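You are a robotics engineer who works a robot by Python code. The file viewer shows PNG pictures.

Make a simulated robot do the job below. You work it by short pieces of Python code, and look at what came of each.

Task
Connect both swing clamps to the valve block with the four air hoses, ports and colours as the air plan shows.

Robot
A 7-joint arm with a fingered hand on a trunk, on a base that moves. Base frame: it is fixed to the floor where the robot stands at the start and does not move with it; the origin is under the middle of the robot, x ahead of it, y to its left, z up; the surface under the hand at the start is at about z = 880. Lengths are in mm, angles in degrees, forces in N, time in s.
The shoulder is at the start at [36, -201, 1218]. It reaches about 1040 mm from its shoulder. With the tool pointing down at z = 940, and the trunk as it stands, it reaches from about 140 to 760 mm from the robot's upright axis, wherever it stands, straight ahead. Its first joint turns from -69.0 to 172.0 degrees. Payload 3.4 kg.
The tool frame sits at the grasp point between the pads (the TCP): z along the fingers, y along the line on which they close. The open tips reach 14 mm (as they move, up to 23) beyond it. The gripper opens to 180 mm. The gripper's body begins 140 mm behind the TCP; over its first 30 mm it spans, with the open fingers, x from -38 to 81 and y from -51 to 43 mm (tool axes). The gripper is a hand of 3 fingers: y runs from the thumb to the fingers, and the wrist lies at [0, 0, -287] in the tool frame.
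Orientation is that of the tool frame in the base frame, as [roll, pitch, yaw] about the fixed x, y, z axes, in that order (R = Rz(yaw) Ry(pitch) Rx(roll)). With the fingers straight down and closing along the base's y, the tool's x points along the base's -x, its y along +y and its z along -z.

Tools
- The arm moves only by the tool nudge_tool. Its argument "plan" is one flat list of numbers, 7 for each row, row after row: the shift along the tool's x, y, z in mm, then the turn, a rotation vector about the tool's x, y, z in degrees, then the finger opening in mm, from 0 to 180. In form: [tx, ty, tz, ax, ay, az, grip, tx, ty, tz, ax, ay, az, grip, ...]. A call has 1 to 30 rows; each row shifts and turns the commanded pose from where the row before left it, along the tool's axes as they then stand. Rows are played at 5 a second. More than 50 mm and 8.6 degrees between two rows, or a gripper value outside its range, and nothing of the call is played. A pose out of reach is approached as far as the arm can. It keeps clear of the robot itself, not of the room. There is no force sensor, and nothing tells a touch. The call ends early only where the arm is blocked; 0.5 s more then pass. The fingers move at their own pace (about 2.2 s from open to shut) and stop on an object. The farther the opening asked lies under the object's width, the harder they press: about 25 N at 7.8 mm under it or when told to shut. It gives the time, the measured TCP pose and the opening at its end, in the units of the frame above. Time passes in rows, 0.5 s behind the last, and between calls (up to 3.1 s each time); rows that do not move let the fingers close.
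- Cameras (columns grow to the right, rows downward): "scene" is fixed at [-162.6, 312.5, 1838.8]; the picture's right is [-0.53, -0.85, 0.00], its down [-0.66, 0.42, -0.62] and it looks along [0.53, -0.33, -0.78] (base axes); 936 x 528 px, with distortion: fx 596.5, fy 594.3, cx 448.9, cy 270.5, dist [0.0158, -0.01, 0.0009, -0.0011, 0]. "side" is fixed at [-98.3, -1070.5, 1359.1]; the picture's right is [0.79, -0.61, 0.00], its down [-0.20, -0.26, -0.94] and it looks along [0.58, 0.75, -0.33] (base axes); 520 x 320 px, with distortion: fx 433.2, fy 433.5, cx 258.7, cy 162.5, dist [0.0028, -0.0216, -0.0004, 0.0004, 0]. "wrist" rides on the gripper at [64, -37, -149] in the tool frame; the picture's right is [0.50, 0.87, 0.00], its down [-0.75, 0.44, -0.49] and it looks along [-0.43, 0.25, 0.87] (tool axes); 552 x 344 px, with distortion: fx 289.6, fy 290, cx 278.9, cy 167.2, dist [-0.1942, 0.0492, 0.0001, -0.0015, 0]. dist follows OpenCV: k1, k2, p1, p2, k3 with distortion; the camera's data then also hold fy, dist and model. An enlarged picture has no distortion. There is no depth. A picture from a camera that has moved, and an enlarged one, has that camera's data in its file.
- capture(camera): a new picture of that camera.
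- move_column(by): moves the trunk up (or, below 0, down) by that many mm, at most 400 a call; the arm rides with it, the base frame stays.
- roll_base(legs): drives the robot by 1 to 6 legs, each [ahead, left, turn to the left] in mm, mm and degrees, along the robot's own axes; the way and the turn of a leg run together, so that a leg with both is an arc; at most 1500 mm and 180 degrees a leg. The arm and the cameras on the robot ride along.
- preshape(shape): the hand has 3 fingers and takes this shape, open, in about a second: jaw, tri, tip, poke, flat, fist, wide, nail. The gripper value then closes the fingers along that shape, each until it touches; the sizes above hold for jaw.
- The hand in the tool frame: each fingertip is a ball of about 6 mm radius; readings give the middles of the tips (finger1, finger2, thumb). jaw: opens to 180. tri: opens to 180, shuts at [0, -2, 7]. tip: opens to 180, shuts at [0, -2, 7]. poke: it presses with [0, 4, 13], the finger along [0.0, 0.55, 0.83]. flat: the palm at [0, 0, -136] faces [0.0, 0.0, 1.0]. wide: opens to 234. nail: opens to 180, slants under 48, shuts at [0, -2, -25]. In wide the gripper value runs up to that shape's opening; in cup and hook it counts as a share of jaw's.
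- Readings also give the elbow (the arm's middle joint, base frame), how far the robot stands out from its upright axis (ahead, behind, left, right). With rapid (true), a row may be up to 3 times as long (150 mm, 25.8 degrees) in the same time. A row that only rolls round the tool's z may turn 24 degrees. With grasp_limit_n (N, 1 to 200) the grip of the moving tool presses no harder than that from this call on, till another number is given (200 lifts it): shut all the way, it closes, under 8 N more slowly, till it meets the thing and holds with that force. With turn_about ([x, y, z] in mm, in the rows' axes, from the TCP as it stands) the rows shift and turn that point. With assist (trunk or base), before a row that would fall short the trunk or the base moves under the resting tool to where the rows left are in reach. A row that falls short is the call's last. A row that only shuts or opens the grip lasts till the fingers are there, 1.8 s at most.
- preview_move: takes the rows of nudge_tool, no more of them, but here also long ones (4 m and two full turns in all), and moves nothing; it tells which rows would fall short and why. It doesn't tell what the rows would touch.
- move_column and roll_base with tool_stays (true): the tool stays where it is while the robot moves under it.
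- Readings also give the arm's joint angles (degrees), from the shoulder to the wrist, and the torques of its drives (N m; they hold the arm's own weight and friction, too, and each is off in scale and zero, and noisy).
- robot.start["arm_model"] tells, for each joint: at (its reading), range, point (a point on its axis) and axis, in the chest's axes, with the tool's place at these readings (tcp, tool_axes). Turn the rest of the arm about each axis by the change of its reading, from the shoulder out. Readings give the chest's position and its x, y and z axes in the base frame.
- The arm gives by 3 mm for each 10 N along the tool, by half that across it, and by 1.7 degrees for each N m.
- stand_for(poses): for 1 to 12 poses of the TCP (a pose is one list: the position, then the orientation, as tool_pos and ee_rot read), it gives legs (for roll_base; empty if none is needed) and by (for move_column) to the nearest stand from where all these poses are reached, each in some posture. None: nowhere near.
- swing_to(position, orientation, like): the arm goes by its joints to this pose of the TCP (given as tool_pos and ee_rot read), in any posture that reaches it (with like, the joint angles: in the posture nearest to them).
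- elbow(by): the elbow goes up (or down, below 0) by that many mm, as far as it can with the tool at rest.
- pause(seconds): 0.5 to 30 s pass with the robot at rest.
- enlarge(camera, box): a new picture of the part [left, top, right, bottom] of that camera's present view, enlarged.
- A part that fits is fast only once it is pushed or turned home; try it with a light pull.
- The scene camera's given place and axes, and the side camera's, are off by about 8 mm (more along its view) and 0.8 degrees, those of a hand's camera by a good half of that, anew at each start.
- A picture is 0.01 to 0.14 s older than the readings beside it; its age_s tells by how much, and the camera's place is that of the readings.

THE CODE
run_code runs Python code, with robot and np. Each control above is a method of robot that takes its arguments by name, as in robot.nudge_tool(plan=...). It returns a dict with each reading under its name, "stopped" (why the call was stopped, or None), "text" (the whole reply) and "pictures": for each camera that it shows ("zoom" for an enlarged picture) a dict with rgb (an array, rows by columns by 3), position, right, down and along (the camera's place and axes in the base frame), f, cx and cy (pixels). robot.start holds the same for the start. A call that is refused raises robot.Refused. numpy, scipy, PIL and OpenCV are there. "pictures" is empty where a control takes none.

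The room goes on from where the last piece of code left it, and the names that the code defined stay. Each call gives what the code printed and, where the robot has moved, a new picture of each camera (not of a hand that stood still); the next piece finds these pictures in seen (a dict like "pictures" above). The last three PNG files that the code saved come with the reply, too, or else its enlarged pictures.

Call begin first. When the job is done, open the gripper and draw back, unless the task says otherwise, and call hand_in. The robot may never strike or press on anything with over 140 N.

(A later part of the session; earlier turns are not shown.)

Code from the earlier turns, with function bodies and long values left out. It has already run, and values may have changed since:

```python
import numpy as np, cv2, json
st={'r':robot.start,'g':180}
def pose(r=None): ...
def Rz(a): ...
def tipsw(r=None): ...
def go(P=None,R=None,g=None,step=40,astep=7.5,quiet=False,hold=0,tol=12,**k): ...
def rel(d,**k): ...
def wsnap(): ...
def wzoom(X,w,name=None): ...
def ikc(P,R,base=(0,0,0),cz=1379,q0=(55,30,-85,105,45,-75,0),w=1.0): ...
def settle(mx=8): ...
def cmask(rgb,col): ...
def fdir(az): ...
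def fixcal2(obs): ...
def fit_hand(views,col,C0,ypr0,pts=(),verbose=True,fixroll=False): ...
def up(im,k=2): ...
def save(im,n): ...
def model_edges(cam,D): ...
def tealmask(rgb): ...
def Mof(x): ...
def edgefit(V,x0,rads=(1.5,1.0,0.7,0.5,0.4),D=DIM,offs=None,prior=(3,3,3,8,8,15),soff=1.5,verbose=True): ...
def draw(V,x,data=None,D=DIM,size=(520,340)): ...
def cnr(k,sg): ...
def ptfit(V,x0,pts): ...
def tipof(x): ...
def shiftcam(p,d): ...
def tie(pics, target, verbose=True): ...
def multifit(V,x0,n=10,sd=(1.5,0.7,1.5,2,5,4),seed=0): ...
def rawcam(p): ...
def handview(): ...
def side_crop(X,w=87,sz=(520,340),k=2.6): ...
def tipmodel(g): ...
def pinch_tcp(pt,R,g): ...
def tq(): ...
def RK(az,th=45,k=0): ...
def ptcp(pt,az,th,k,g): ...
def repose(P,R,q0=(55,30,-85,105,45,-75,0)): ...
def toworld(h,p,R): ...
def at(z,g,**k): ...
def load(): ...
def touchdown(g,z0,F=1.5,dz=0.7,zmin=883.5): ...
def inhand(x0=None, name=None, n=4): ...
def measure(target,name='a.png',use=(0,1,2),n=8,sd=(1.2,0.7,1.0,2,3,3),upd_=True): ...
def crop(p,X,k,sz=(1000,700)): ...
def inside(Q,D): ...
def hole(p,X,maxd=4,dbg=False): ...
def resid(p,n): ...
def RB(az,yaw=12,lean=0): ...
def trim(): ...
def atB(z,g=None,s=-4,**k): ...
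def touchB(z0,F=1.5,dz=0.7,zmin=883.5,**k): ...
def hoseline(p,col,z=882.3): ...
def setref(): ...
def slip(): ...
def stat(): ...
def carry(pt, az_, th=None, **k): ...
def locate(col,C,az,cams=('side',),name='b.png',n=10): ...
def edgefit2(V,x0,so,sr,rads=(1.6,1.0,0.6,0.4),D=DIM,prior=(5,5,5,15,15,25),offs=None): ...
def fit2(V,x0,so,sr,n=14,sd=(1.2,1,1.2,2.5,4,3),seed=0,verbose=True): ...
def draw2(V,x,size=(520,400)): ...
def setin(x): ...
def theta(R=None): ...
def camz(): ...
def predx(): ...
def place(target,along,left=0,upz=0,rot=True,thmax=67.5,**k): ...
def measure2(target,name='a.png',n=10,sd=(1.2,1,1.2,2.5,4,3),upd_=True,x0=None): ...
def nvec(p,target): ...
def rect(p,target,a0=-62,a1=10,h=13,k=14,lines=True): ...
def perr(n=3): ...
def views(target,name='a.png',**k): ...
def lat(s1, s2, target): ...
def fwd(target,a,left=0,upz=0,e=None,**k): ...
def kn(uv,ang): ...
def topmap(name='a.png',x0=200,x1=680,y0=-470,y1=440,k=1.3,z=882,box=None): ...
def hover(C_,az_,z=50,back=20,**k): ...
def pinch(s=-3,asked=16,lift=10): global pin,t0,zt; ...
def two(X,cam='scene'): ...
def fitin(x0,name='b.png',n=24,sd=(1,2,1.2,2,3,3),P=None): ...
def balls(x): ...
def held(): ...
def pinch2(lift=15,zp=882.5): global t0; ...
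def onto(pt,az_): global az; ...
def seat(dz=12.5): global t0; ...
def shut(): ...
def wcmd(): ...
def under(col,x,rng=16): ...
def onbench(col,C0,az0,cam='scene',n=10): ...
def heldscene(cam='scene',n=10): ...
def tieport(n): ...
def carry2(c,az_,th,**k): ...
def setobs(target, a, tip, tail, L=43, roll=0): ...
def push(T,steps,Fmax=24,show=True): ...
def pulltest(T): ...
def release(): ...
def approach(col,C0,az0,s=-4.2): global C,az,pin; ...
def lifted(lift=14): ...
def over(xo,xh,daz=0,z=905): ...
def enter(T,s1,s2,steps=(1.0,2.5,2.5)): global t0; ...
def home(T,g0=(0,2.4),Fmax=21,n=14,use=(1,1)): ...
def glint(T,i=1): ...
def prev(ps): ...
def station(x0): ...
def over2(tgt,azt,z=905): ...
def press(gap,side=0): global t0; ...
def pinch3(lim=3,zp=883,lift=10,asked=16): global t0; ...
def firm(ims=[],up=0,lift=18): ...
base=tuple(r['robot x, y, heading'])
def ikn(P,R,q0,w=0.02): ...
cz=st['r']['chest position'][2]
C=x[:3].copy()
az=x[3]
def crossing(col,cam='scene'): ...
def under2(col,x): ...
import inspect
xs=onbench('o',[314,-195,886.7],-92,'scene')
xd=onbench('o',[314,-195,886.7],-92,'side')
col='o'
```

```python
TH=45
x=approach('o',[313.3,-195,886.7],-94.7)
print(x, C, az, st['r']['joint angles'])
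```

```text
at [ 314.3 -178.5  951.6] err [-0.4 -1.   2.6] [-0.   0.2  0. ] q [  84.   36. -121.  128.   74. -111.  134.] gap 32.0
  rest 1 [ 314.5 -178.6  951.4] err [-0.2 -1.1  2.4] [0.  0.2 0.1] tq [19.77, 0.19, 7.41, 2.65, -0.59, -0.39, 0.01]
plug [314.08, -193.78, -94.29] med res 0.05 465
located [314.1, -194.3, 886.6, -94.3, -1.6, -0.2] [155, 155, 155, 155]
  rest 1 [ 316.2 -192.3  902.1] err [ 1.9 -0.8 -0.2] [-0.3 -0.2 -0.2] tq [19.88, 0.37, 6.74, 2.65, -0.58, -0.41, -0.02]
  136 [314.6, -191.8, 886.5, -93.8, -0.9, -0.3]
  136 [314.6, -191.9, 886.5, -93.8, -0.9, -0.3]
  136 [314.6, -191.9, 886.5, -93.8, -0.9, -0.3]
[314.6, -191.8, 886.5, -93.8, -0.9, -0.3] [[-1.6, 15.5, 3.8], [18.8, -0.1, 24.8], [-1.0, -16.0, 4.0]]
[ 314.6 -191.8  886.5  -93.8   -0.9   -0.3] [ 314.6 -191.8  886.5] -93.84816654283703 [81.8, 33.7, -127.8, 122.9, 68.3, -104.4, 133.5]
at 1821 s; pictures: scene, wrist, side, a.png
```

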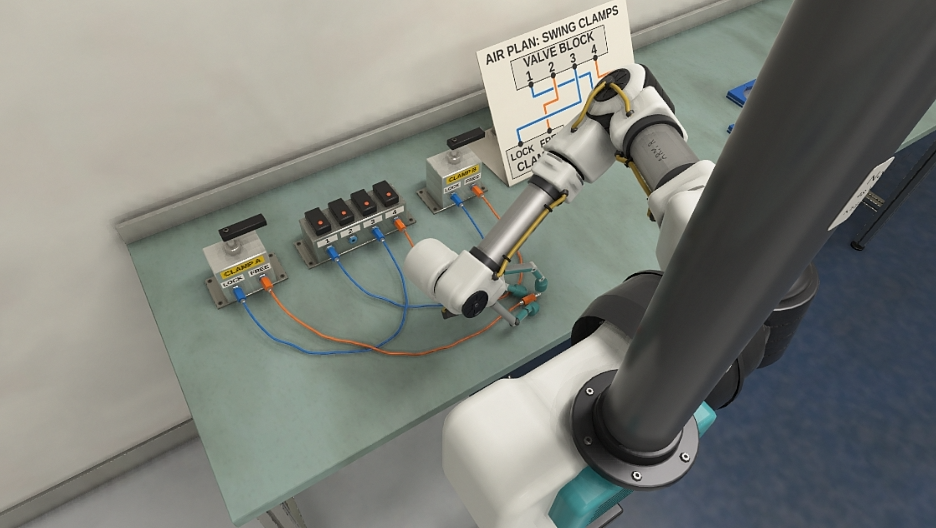

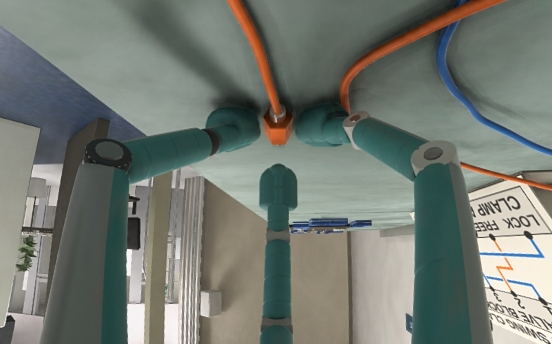

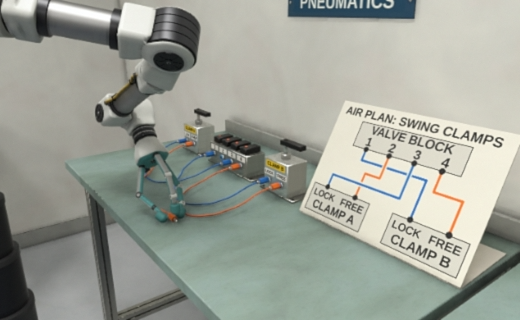

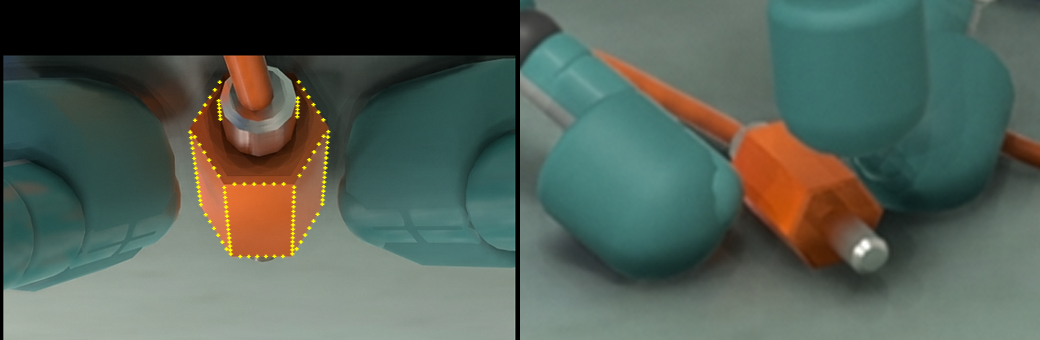

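```python
TH=58; at(892,24,step=4,astep=3,hold=2); settle()
x=station(np.r_[C,az,-1.3,0]); C=x[:3].copy(); az=x[3]; pin=C-4.5*fdir(az)
print(st['r']['joint angles'], camz())
```

```text
rest 1 [ 316.6 -187.6  902.4] err [ 1.6 -1.1 -0.9] [ 0.  -0.3 -0.1] tq [20.91, 0.03, 6.49, 2.45, -0.48, -0.53, 0.0]
  132 [314.8, -193.0, 887.5, -94.0, -0.8, -0.4]
  132 [314.8, -192.8, 887.5, -94.0, -0.7, -0.3]
  131 [314.8, -192.9, 887.5, -94.0, -0.8, -0.3]
[314.8, -193.0, 887.5, -94.0, -0.8, -0.4] [[-5.3, 15.6, 3.8], [10.0, 0.2, 28.9], [-4.4, -15.9, 4.2]]
[80.2, 23.0, -131.5, 115.0, 75.3, -110.8, 137.7] 919.5371630432473
at 1826 s; pictures: scene, wrist, side, a.png
```

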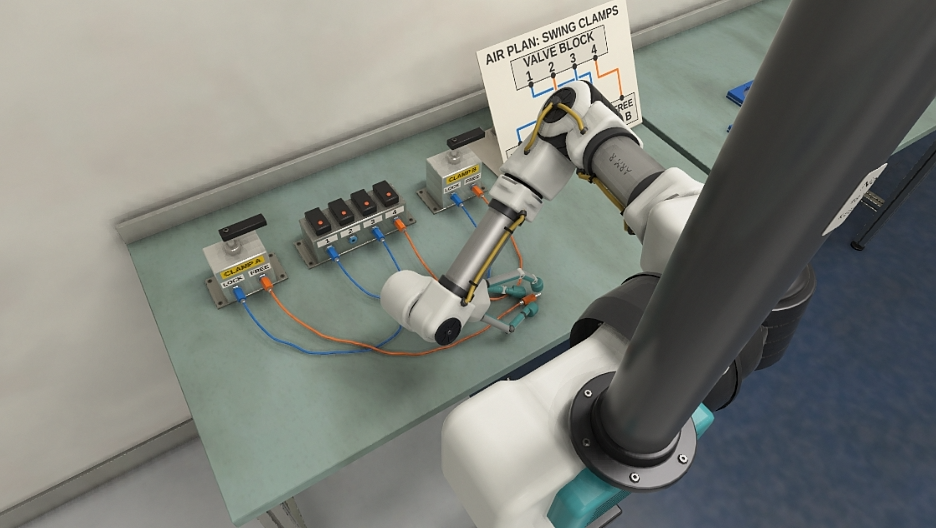

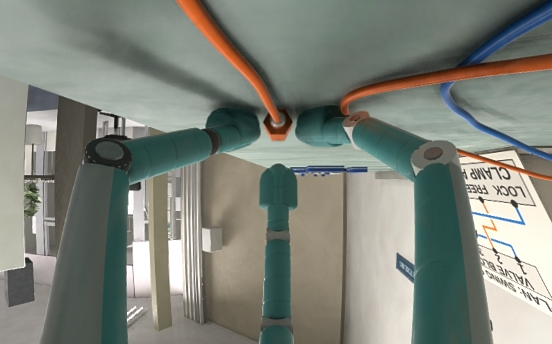

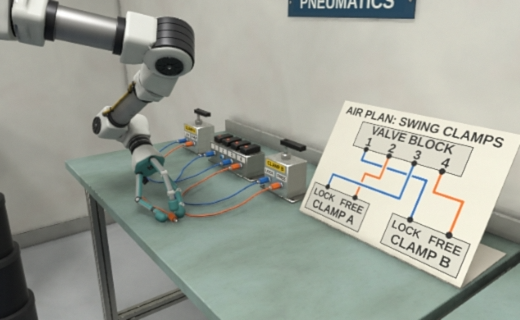

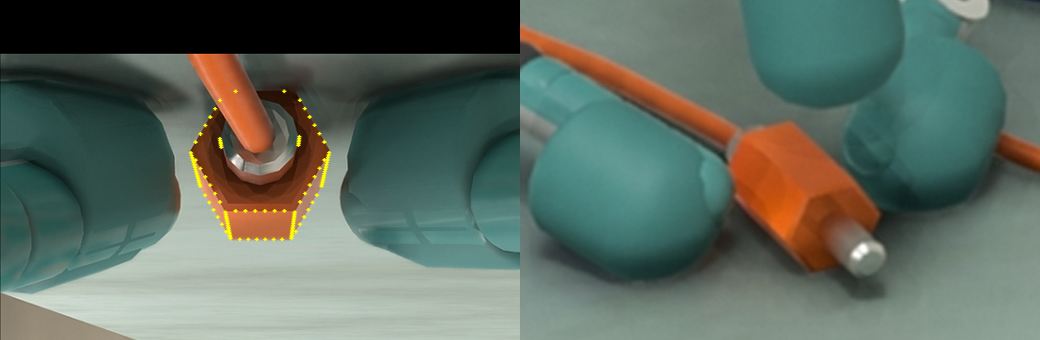

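```python
x,ims=pinch3(lift=14)
print(x, held(), st['r']['joint angles'])
```

```text
press [-0.6 -0.9  8.5] [889.2 911.9 888.7]
[-2.5 -1.3  7.6] ([15.0, 11.9, 12.7], 21.5)
  90 [316.1, -191.5, 884.2, -94.8, -0.2, 0.4]
  87 [316.1, -191.6, 884.2, -94.8, -0.2, 0.5]
  87 [316.1, -191.6, 884.2, -94.8, -0.2, 0.5]
[[-2.4, 12.8, 0.6], [5.6, 0.3, 15.6], [-4.5, -12.0, 0.1]]
[ 0.5 -1.  -1.1] ([13.7, 11.9, 15.6], 21.4)
  105 [314.8, -191.4, 897.6, -94.0, -1.5, 5.7]
  104 [314.7, -191.6, 897.6, -94.0, -1.6, 5.7]
  101 [314.8, -191.5, 897.6, -94.0, -1.5, 5.8]
[[-3.5, 12.6, -0.0], [6.1, 3.1, 15.9], [-4.2, -13.4, 0.8]]
[ 314.8 -191.4  897.6  -94.    -1.5    5.7] ([13.7, 11.9, 15.6], 21.4) [80.3, 23.3, -131.2, 115.4, 75.4, -111.3, 137.7]
at 1835 s; pictures: scene, wrist, side, 2778_zoom.png, 2781_zoom.png, 2783_zoom.png
```

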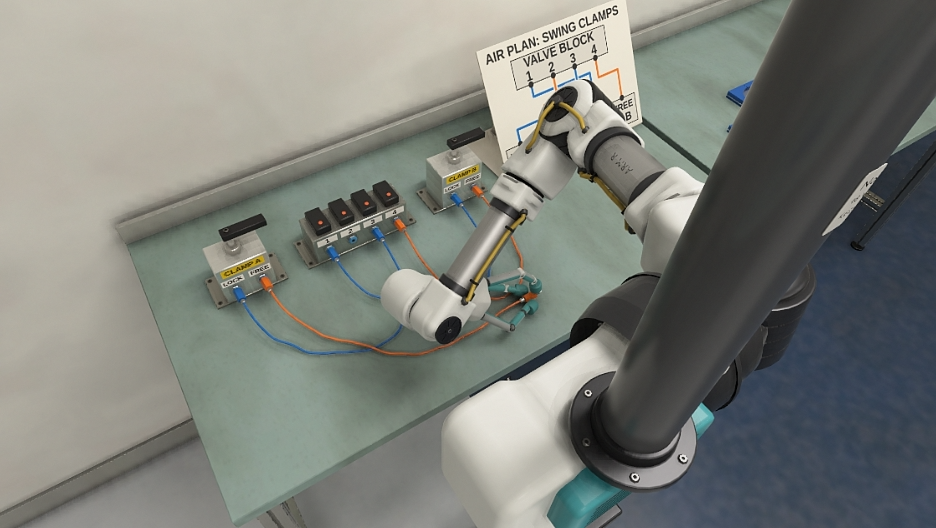

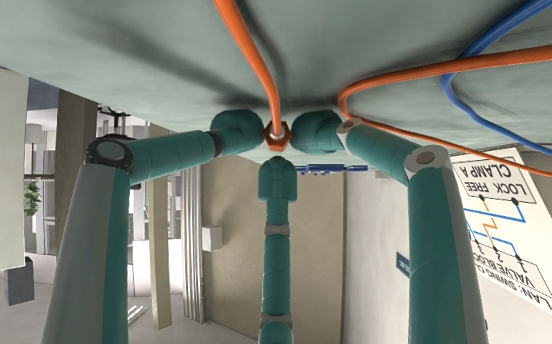

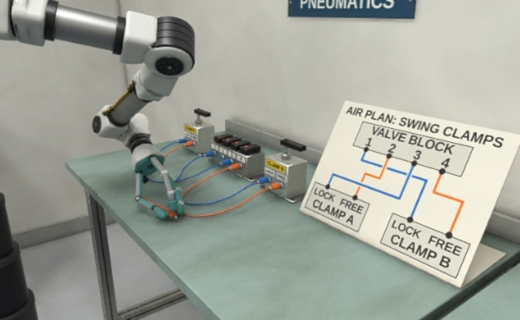

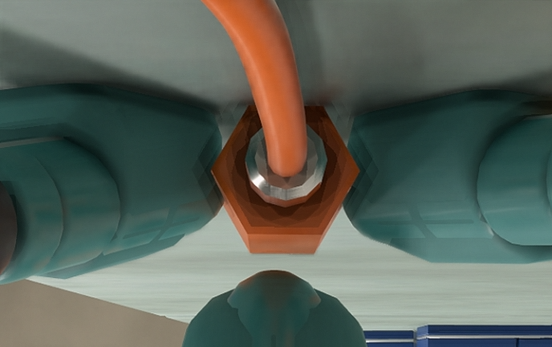

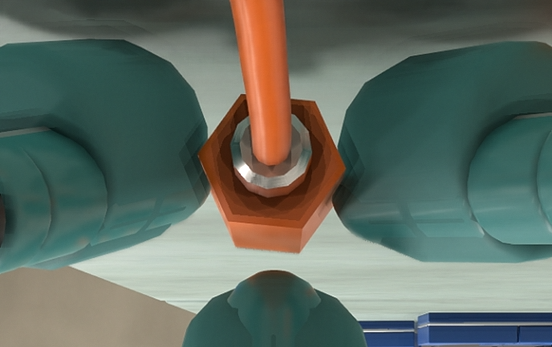

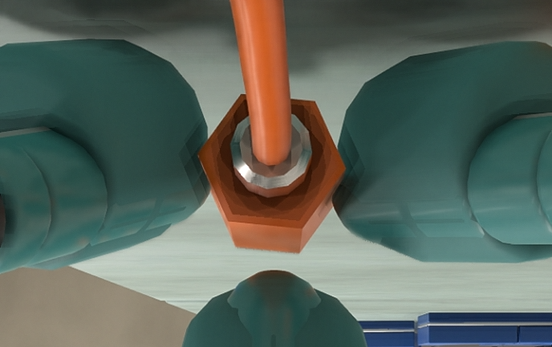

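```python
q=st['r']['joint angles']
for P,a in [([374,-218,908],-75),([362,-205,908],-85),([345,-205,908],-85),([385,-228,908],-70)]:
    print(P,a,ikc(P,RK(a,58,1),base=base,cz=cz,q0=q))
print(pose()[0], st['cmd'][0])
prev([([345,-203,908],RK(-86,58,1)),([374,-218,908],RK(-76,58,1)),([374,-218,896],RK(-76,58,1))])
```

```text
[374, -218, 908] -75 ([80, 28, -138, 117, 53, -109, 122], 0.0, 6)
[362, -205, 908] -85 ([83, 23, -138, 113, 67, -106, 128], 0.0, 9)
[345, -205, 908] -85 ([83, 23, -138, 116, 67, -106, 131], 0.0, 9)
[385, -228, 908] -70 ([77, 33, -135, 118, 43, -111, 115], 0.0, 4)
[ 314.7 -188.3  905.9] [ 315.3 -186.3  906.6]
every row is in reach
fingertips at the last pose, as now bent (base frame): [[387.0, -217.0, 888.0], [377.0, -228.0, 904.0], [362.0, -222.0, 887.0]]
at 1835 s; pictures: scene, wrist, side
```

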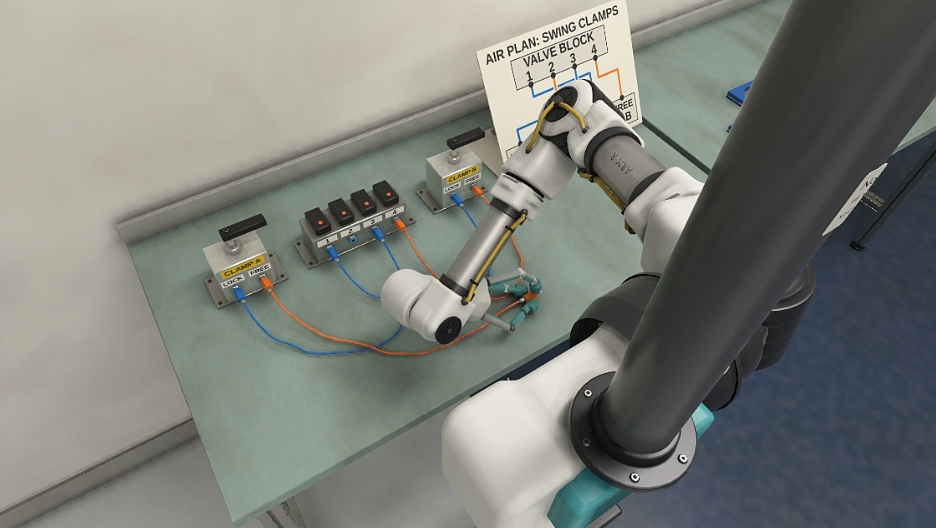

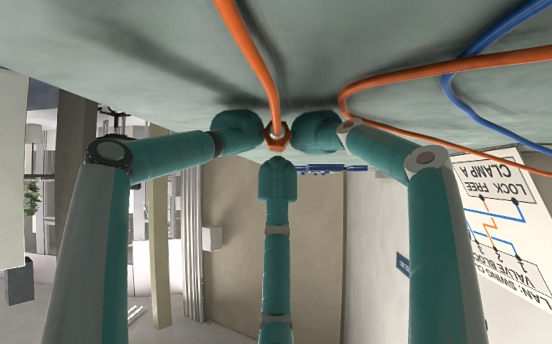

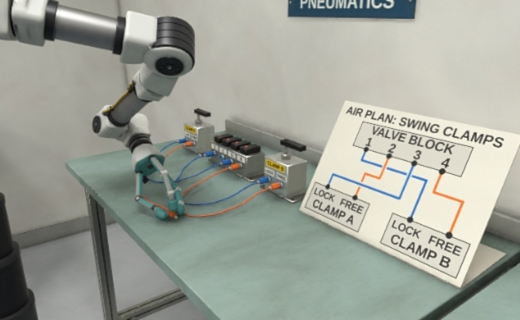

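```python
rel([0,0,8],step=2.5,hold=1,quiet=True)
onto([343,-205,0],-86)
onto([370.4,-219.5,0],-77)
x=fitin(predx()); print(balls(x), st['r']['joint angles'])
```

```text
([13.7, 11.9, 15.6], 21.4)
([13.7, 11.9, 15.6], 21.4)
  103 [370.5, -220.4, 905.5, -77.8, -3.4, 5.9]
  102 [370.5, -220.3, 905.5, -77.8, -3.4, 6.0]
  102 [370.5, -220.3, 905.5, -77.8, -3.4, 5.9]
[[-4.5, 12.6, 0.2], [5.7, 3.3, 15.8], [-4.9, -13.4, 1.1]] [84.8, 25.2, -140.2, 119.5, 59.2, -107.8, 126.0]
at 1843 s; pictures: scene, wrist, side, b.png
```

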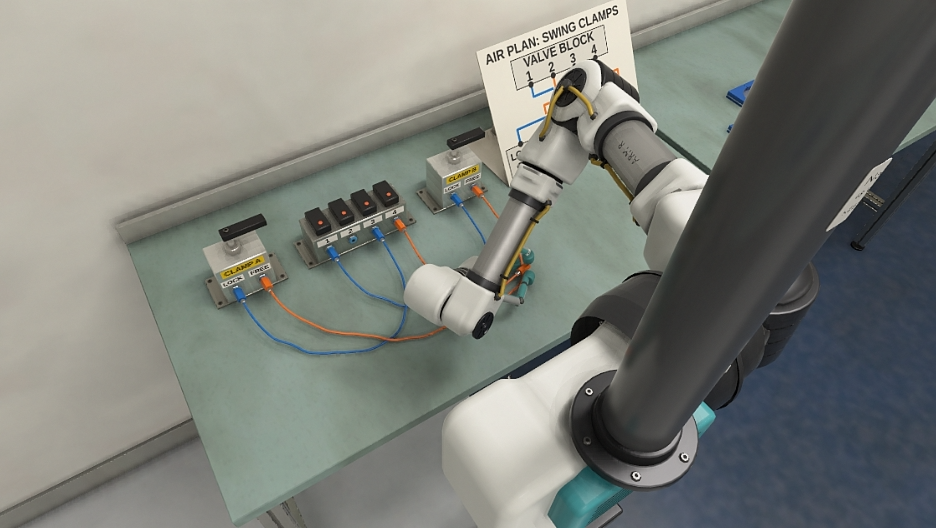

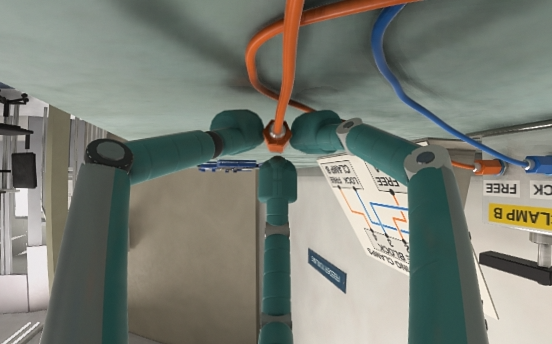

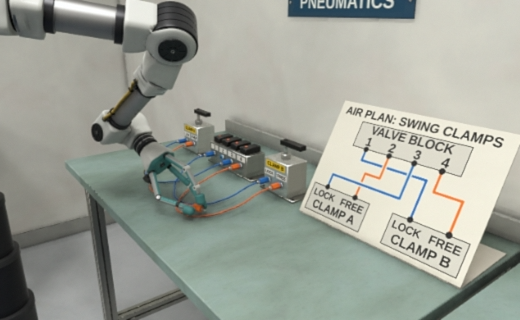

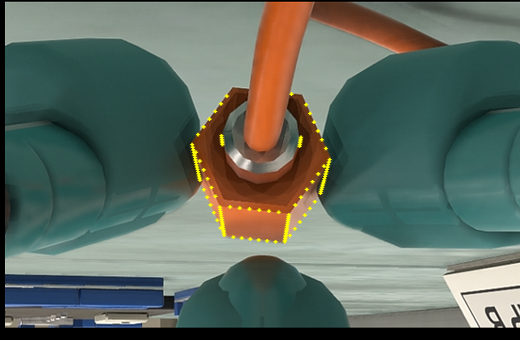

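```python
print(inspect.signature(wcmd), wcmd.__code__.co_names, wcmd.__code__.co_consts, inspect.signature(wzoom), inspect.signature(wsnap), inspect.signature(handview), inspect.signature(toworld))
under2('o',x)
```

```text
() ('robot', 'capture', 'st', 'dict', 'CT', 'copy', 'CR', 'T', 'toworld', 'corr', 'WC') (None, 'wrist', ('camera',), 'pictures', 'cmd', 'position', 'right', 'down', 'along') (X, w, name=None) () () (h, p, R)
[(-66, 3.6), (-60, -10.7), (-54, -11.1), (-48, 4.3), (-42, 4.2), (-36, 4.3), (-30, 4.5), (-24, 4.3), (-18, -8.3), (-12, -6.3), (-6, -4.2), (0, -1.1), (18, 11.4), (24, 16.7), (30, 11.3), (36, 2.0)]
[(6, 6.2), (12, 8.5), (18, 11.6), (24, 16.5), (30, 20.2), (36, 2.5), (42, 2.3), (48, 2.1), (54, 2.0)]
at 1843 s; pictures: 2795_zoom.png
```

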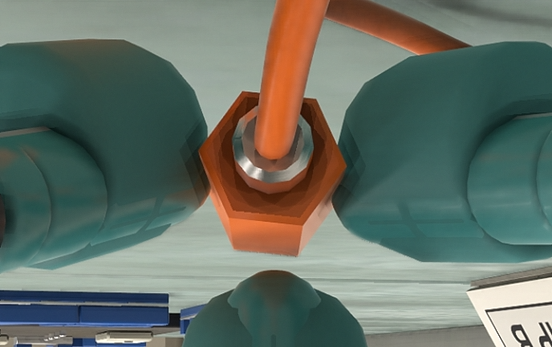

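```python
d=Rz(x[3])@np.array([16,7.3,0]); c=x[:3]+d
onto([c[0],c[1],0],-77)
x=fitin(predx()); print(balls(x), st['r']['joint angles'])
under2('o',x)
def wtop(x,name='a.png',k=8,z=882.3):
    p=wcmd()
    A,Lt=np.meshgrid(np.arange(-60,50,1/k),np.arange(-35,35,1/k),indexing='ij')
    Pw=(Rz(x[3])@np.stack([A.ravel(),Lt.ravel(),0*A.ravel()])).T+[x[0],x[1],z]
    v=Pw-p['position']; Xc=np.stack([v@p['right'],v@p['down'],v@p['along']],1)
    K=np.array([[p['f'],0,p['cx']],[0,p.get('fy',p['f']),p['cy']],[0,0,1.]])
    uv=cv2.projectPoints(Xc.astype(float),np.zeros(3),np.zeros(3),K,np.array(p.get('dist',[0]*5),float))[0].reshape(A.shape+(2,)).astype(np.float32)
    im=cv2.remap(p['rgb'],uv[...,0],uv[...,1],cv2.INTER_CUBIC)[::-1,::-1].copy()
    H,W=im.shape[:2]
    pt=lambda a,l:(int(W-(l+35)*k),int(H-(a+60)*k))
    cv2.line(im,pt(-60,0),pt(50,0),(255,255,0),1)
    for a in range(-50,50,10): cv2.line(im,pt(a,-1),pt(a,1),(255,255,0),1); cv2.putText(im,str(a),pt(a,-2),0,0.4,(255,255,255),1)
    for b in (balls(x)[0],balls(x)[2]): cv2.circle(im,pt(b[0],b[1]),6*k,(255,0,255),1)
    from PIL import Image
    Image.fromarray(im).save(name)
wtop(x)
```

```text
([13.7, 11.9, 15.6], 21.4)
  102 [381.2, -235.2, 905.5, -78.0, -3.5, 6.0]
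  102 [381.1, -235.2, 905.5, -78.0, -3.5, 6.0]
  102 [381.1, -235.1, 905.5, -78.0, -3.5, 6.0]
[[-4.4, 12.6, 0.1], [5.9, 3.3, 15.8], [-4.7, -13.4, 1.1]] [85.6, 26.9, -141.1, 118.6, 57.7, -106.5, 123.9]
[(-66, -17.6), (-60, 5.1), (-54, 5.3), (-48, 5.4), (-42, 5.4), (-36, -4.5), (-30, -11.9), (-24, -9.5), (-18, -5.6), (-12, -1.9), (-6, -0.2), (0, 4.5), (6, 4.1), (12, 3.7), (24, 22.1), (30, 2.7)]
[(6, 12.4), (12, 12.4), (18, 16.9), (24, 23.1), (30, 28.7), (36, 3.0), (42, 2.8), (48, 2.6), (54, 2.5)]
at 1845 s; pictures: scene, wrist, side, b.png, a.png
```

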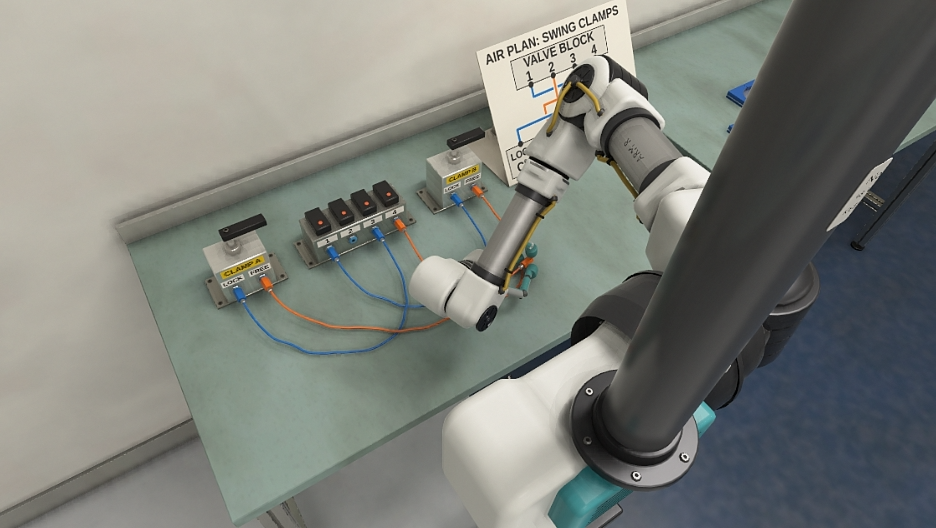

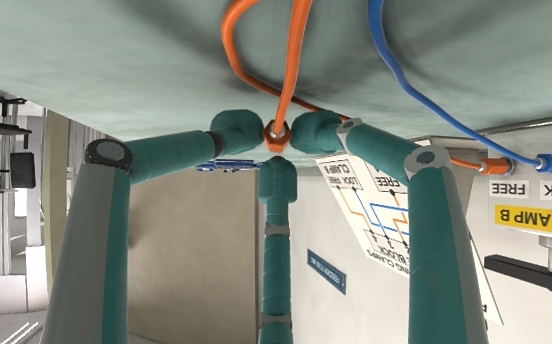

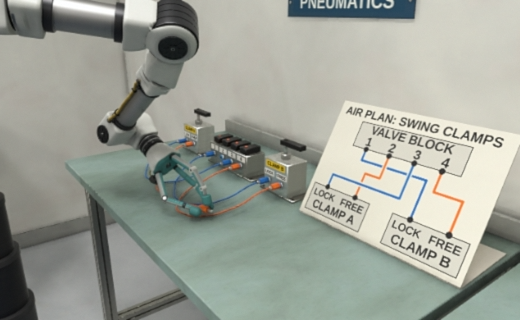

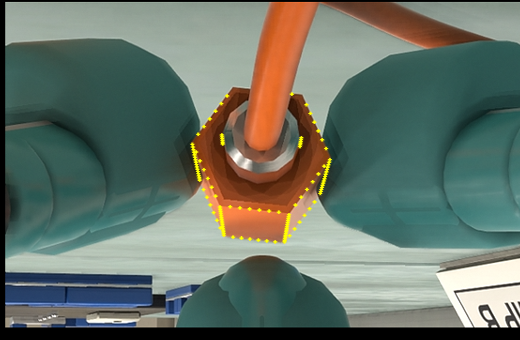

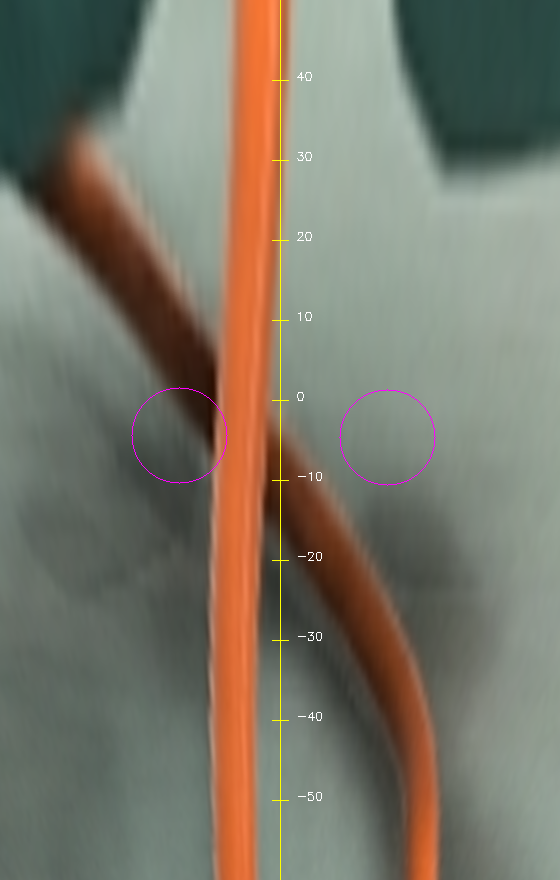

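```python
rel(Rz(x[3])@np.array([-0.5,2.6,0]),step=2,hold=1,quiet=True)
rel([0,0,-8],step=2.5,hold=2,quiet=True)
x=fitin(predx()); print(balls(x), held())
wtop(x)
t0=tq()
```

```text
99 [383.5, -233.9, 897.5, -77.7, -1.8, 6.4]
  98 [383.5, -233.7, 897.5, -77.7, -1.8, 6.4]
  97 [383.5, -233.9, 897.5, -77.8, -1.7, 6.4]
[[-4.0, 12.6, -0.1], [5.7, 3.4, 15.9], [-4.4, -13.4, 1.1]] ([13.7, 11.9, 15.6], 21.4)
at 1848 s; pictures: scene, wrist, side, b.png, a.png
```

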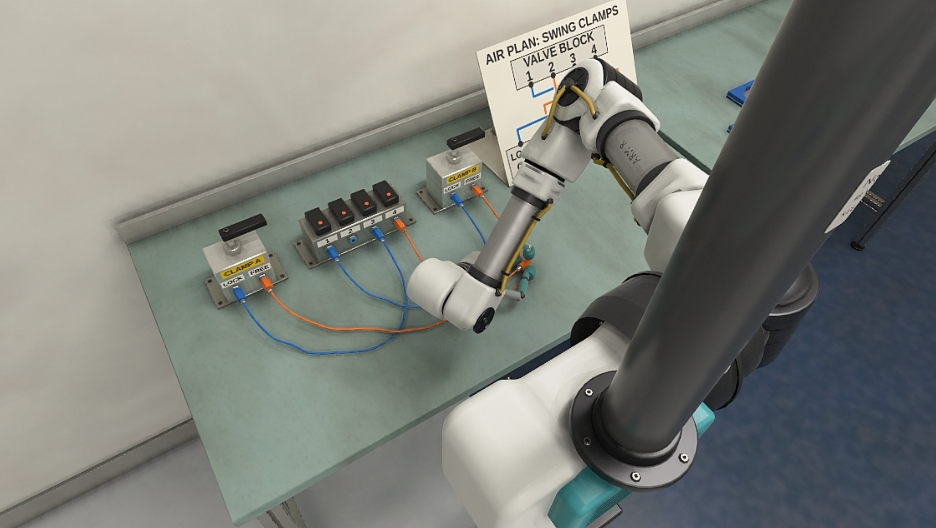

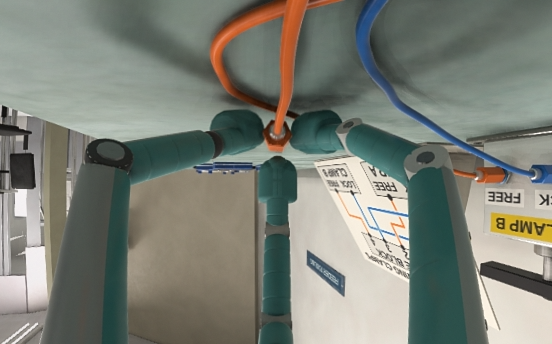

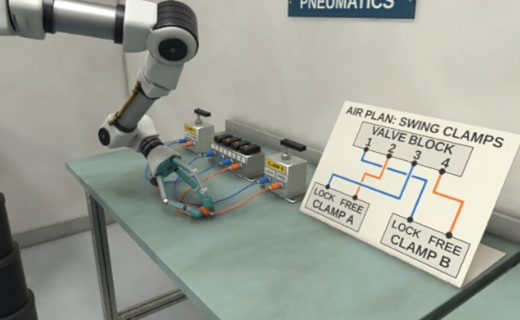

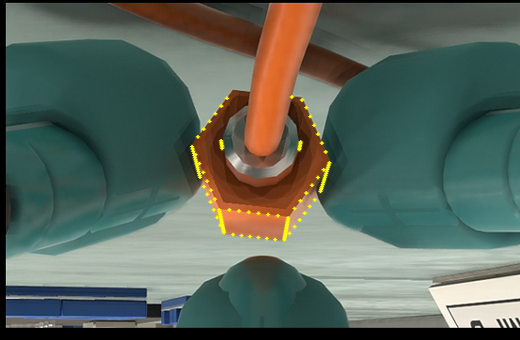

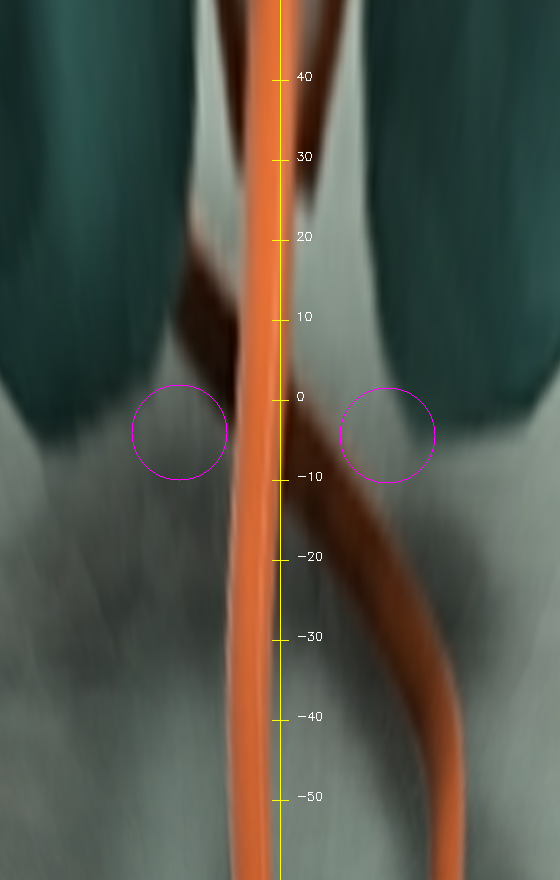

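```python
ims=[]
rel([0,0,-5.5],step=2,hold=2,quiet=True); print(load(),held())
go(hold=4,grasp_limit_n=1.5,quiet=True); print(load(),held())
for d in (2,2,1.5):
    rel([0,0,-d],step=1.2,hold=2,quiet=True); print(load(),held(),tipsw()[:,2])
x0=predx(); x0[2]+=4
x=fitin(x0,sd=(1,2,2,2,3,4)); print(balls(x))
```

```text
[ 0.6 -0.8 -0.6] ([13.7, 11.9, 15.6], 21.4)
[ 0.6 -0.8 -0.9] ([14.7, 13.4, 16.3], 20.6)
[ 0.2 -0.5  0.7] ([14.5, 13.4, 14.9], 19.9) [891.1 907.4 888.6]
[-0.2 -0.2  1.1] ([13.9, 13.4, 14.9], 19.6) [888.5 905.  886.2]
[ 0.4 -1.3  2.2] ([12.9, 13.4, 14.9], 19.4) [891.2 905.9 887.1]
  100 [383.8, -234.4, 889.0, -77.1, 4.2, 17.3]
  97 [383.8, -234.7, 889.0, -77.2, 4.1, 17.8]
  95 [383.3, -234.7, 888.8, -79.8, 4.9, 16.6]
[[-3.9, 11.5, -3.9], [5.1, 5.6, 14.0], [-3.9, -13.2, -0.5]]
at 1853 s; pictures: scene, wrist, side, b.png
```

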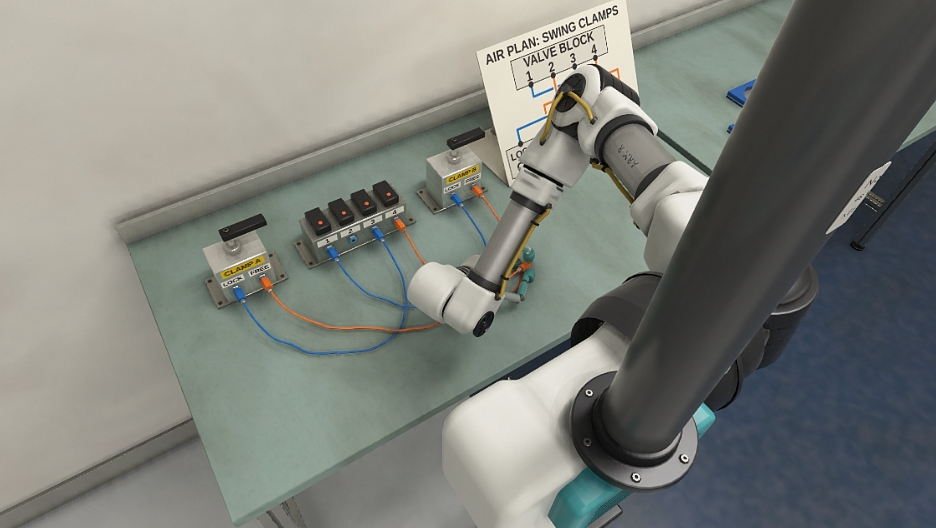

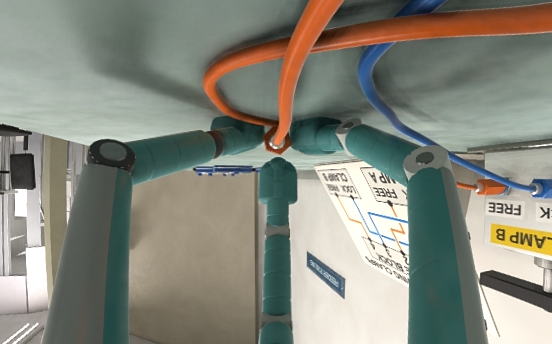

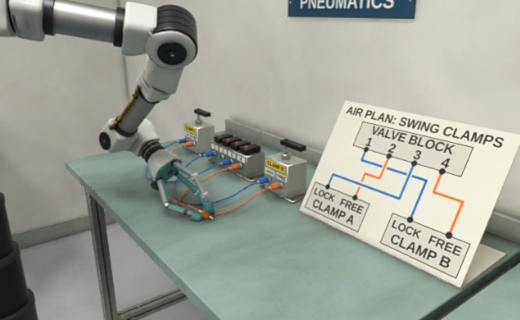

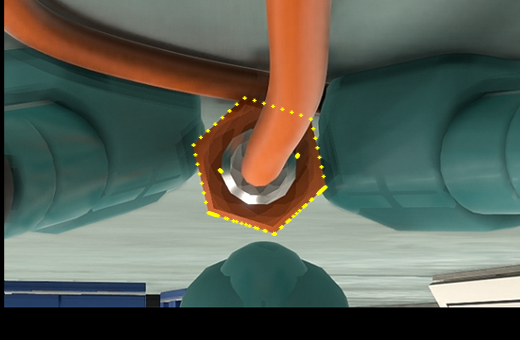

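```python
xp=x.copy()
for d in (1.2,1.2):
    rel([0,0,-d],step=1.2,hold=2,quiet=True); print(load(),held(),tipsw()[:,2], pose()[0])
x=fitin(xp,sd=(1,2,2,2,3,4)); print(balls(x))
```

```text
[-0.2 -2.2  4.9] ([14.0, 13.4, 14.4], 18.2) [889.2 905.2 887.5] [ 383.3 -227.4  897.1]
[-1.2 -1.9  6. ] ([14.0, 13.4, 14.7], 18.2) [889.2 905.2 887.4] [ 383.5 -227.4  897.1]
  94 [385.0, -235.9, 887.3, -76.6, 3.9, 17.5]
  91 [384.2, -235.1, 887.2, -79.7, 4.9, 18.0]
  91 [384.2, -234.8, 887.3, -79.5, 4.7, 17.5]
[[-4.6, 11.1, -5.9], [3.5, 4.5, 13.5], [-6.1, -14.1, -0.0]]
at 1855 s; pictures: scene, wrist, side, b.png
```

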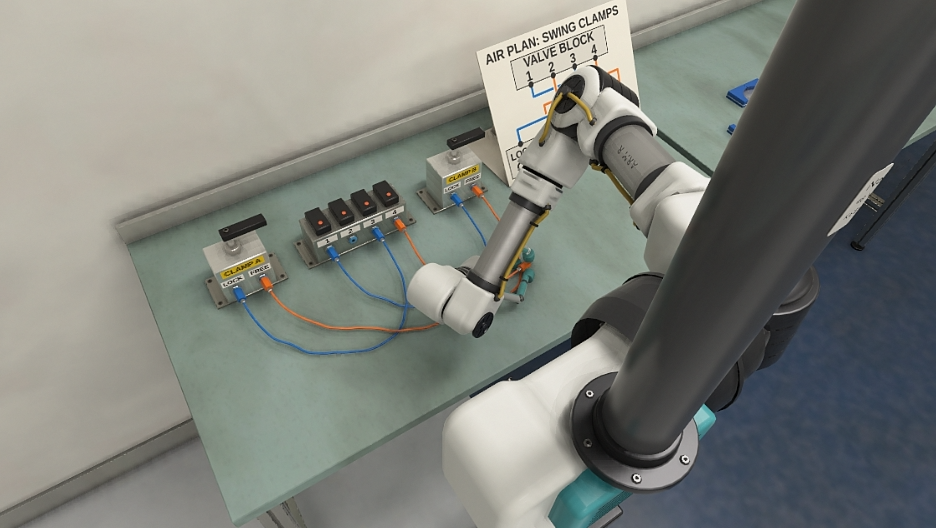

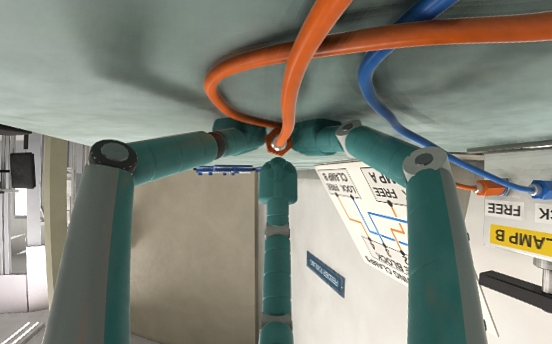

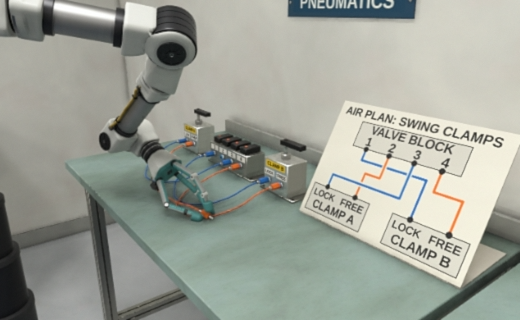

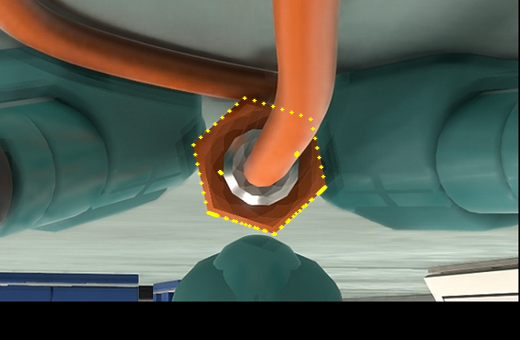

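```python
xp=x.copy()
rel([0,0,1.2],step=1.2,hold=1,quiet=True)
go(g=23,hold=4,quiet=True); print(load(),held(),tipsw()[:,2])
xp[5]=8
x=fitin(xp,sd=(1.5,2,2,3,4,8)); print(balls(x))
```

```text
[ 1.4 -2.1 10. ] ([16.8, 17.6, 17.4], 22.8) [888.  909.3 886.2]
  95 [385.0, -234.1, 886.9, -76.7, 4.6, 7.9]
  94 [384.5, -234.8, 886.4, -79.7, 6.5, 8.4]
  66 [386.5, -240.4, 885.3, -83.5, 2.9, 22.3]
[[-4.1, 13.4, -4.6], [7.7, 2.0, 19.4], [-4.3, -16.5, -2.2]]
at 1858 s; pictures: scene, wrist, side, b.png
```

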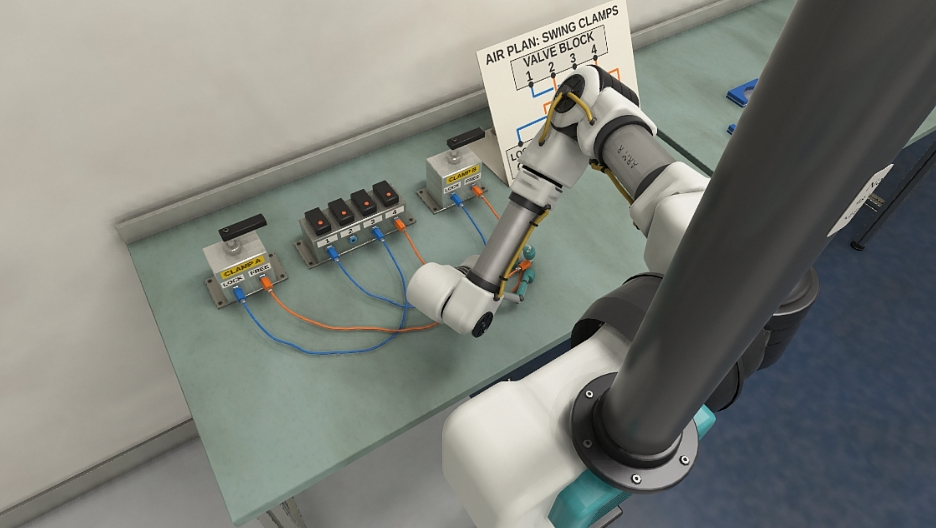

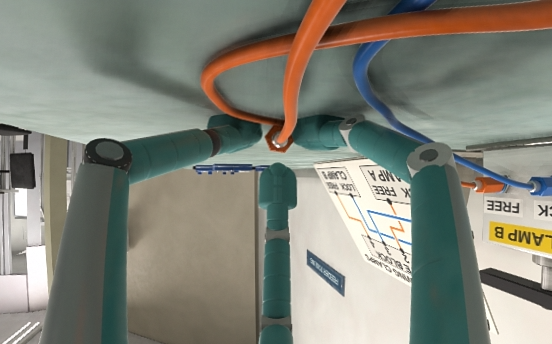

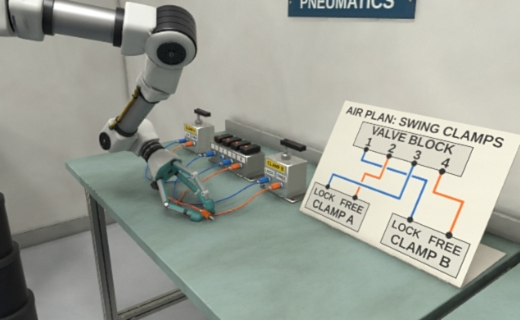

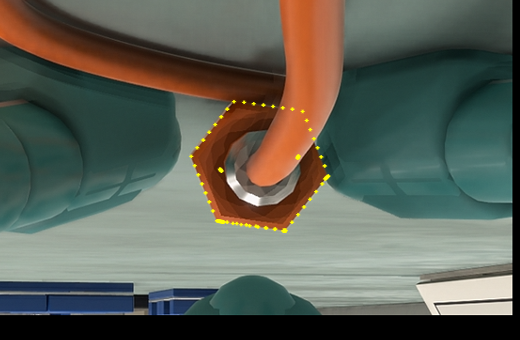

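```python
xp=x.copy()
go(g=19,hold=3,quiet=True,grasp_limit_n=1.5); print(load(),held(),tipsw()[:,2])
rel([0,0,-1.0],step=1.2,hold=1,quiet=True)
go(g=15.5,hold=4,quiet=True); print(load(),held(),tipsw()[:,2])
x=fitin(xp,sd=(1.5,2,2,3,4,8)); print(balls(x))
```

```text
[-0.2 -0.5  7.4] ([15.2, 14.8, 14.3], 19.7) [888.  905.8 887.1]
[-0.5  0.   5.2] ([13.9, 13.4, 12.8], 17.1) [887.9 903.7 886.1]
  91 [386.2, -235.3, 888.3, -76.0, 3.8, 7.1]
  87 [385.4, -236.0, 888.0, -80.6, 5.3, 7.8]
  82 [384.8, -241.1, 886.9, -75.0, 3.9, 7.0]
[[-3.0, 10.9, -3.8], [3.5, -0.6, 14.0], [-4.7, -13.5, -2.8]]
at 1861 s; pictures: scene, wrist, side, b.png
```

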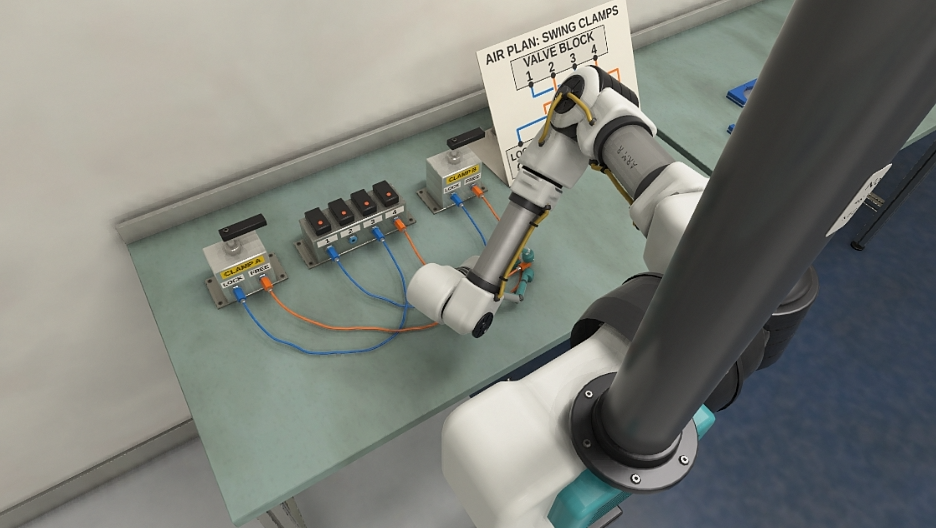

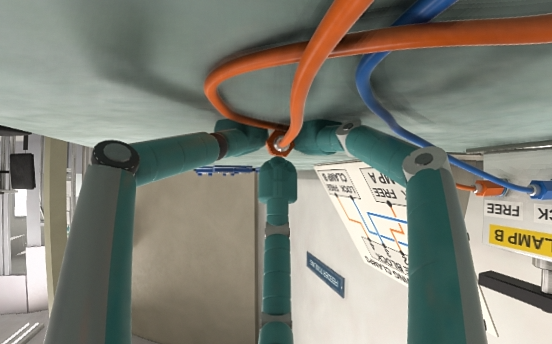

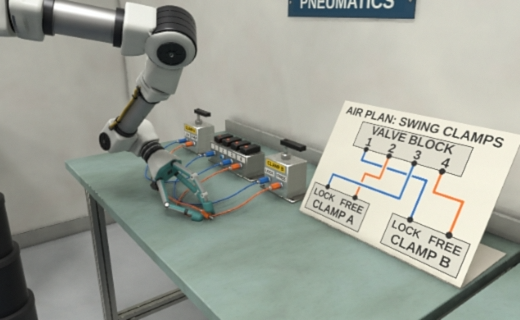

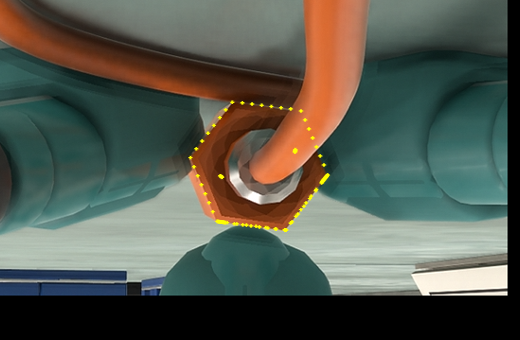

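```python
x=firm(up=1)
print(x, st['r']['joint angles'])
```

```text
[ 1.8 -1.3  0.6] ([12.0, 8.9, 10.5], 15.0)
[ 0.7 -1.  -0.9] ([11.9, 8.9, 11.7], 14.6)
  72 [386.1, -235.8, 907.3, -75.6, 8.4, 6.0]
  67 [384.9, -235.6, 906.6, -77.3, 2.9, 11.9]
  66 [383.7, -232.2, 907.7, -72.4, 8.0, 8.7]
[[-3.2, 9.3, -3.2], [0.4, -0.7, 9.7], [-5.3, -12.3, -2.7]]
[ 386.1 -235.8  907.3  -75.6    8.4    6. ] [85.5, 26.5, -141.0, 117.9, 57.9, -106.2, 123.5]
at 1867 s; pictures: scene, wrist, side, b.png, a.png
```

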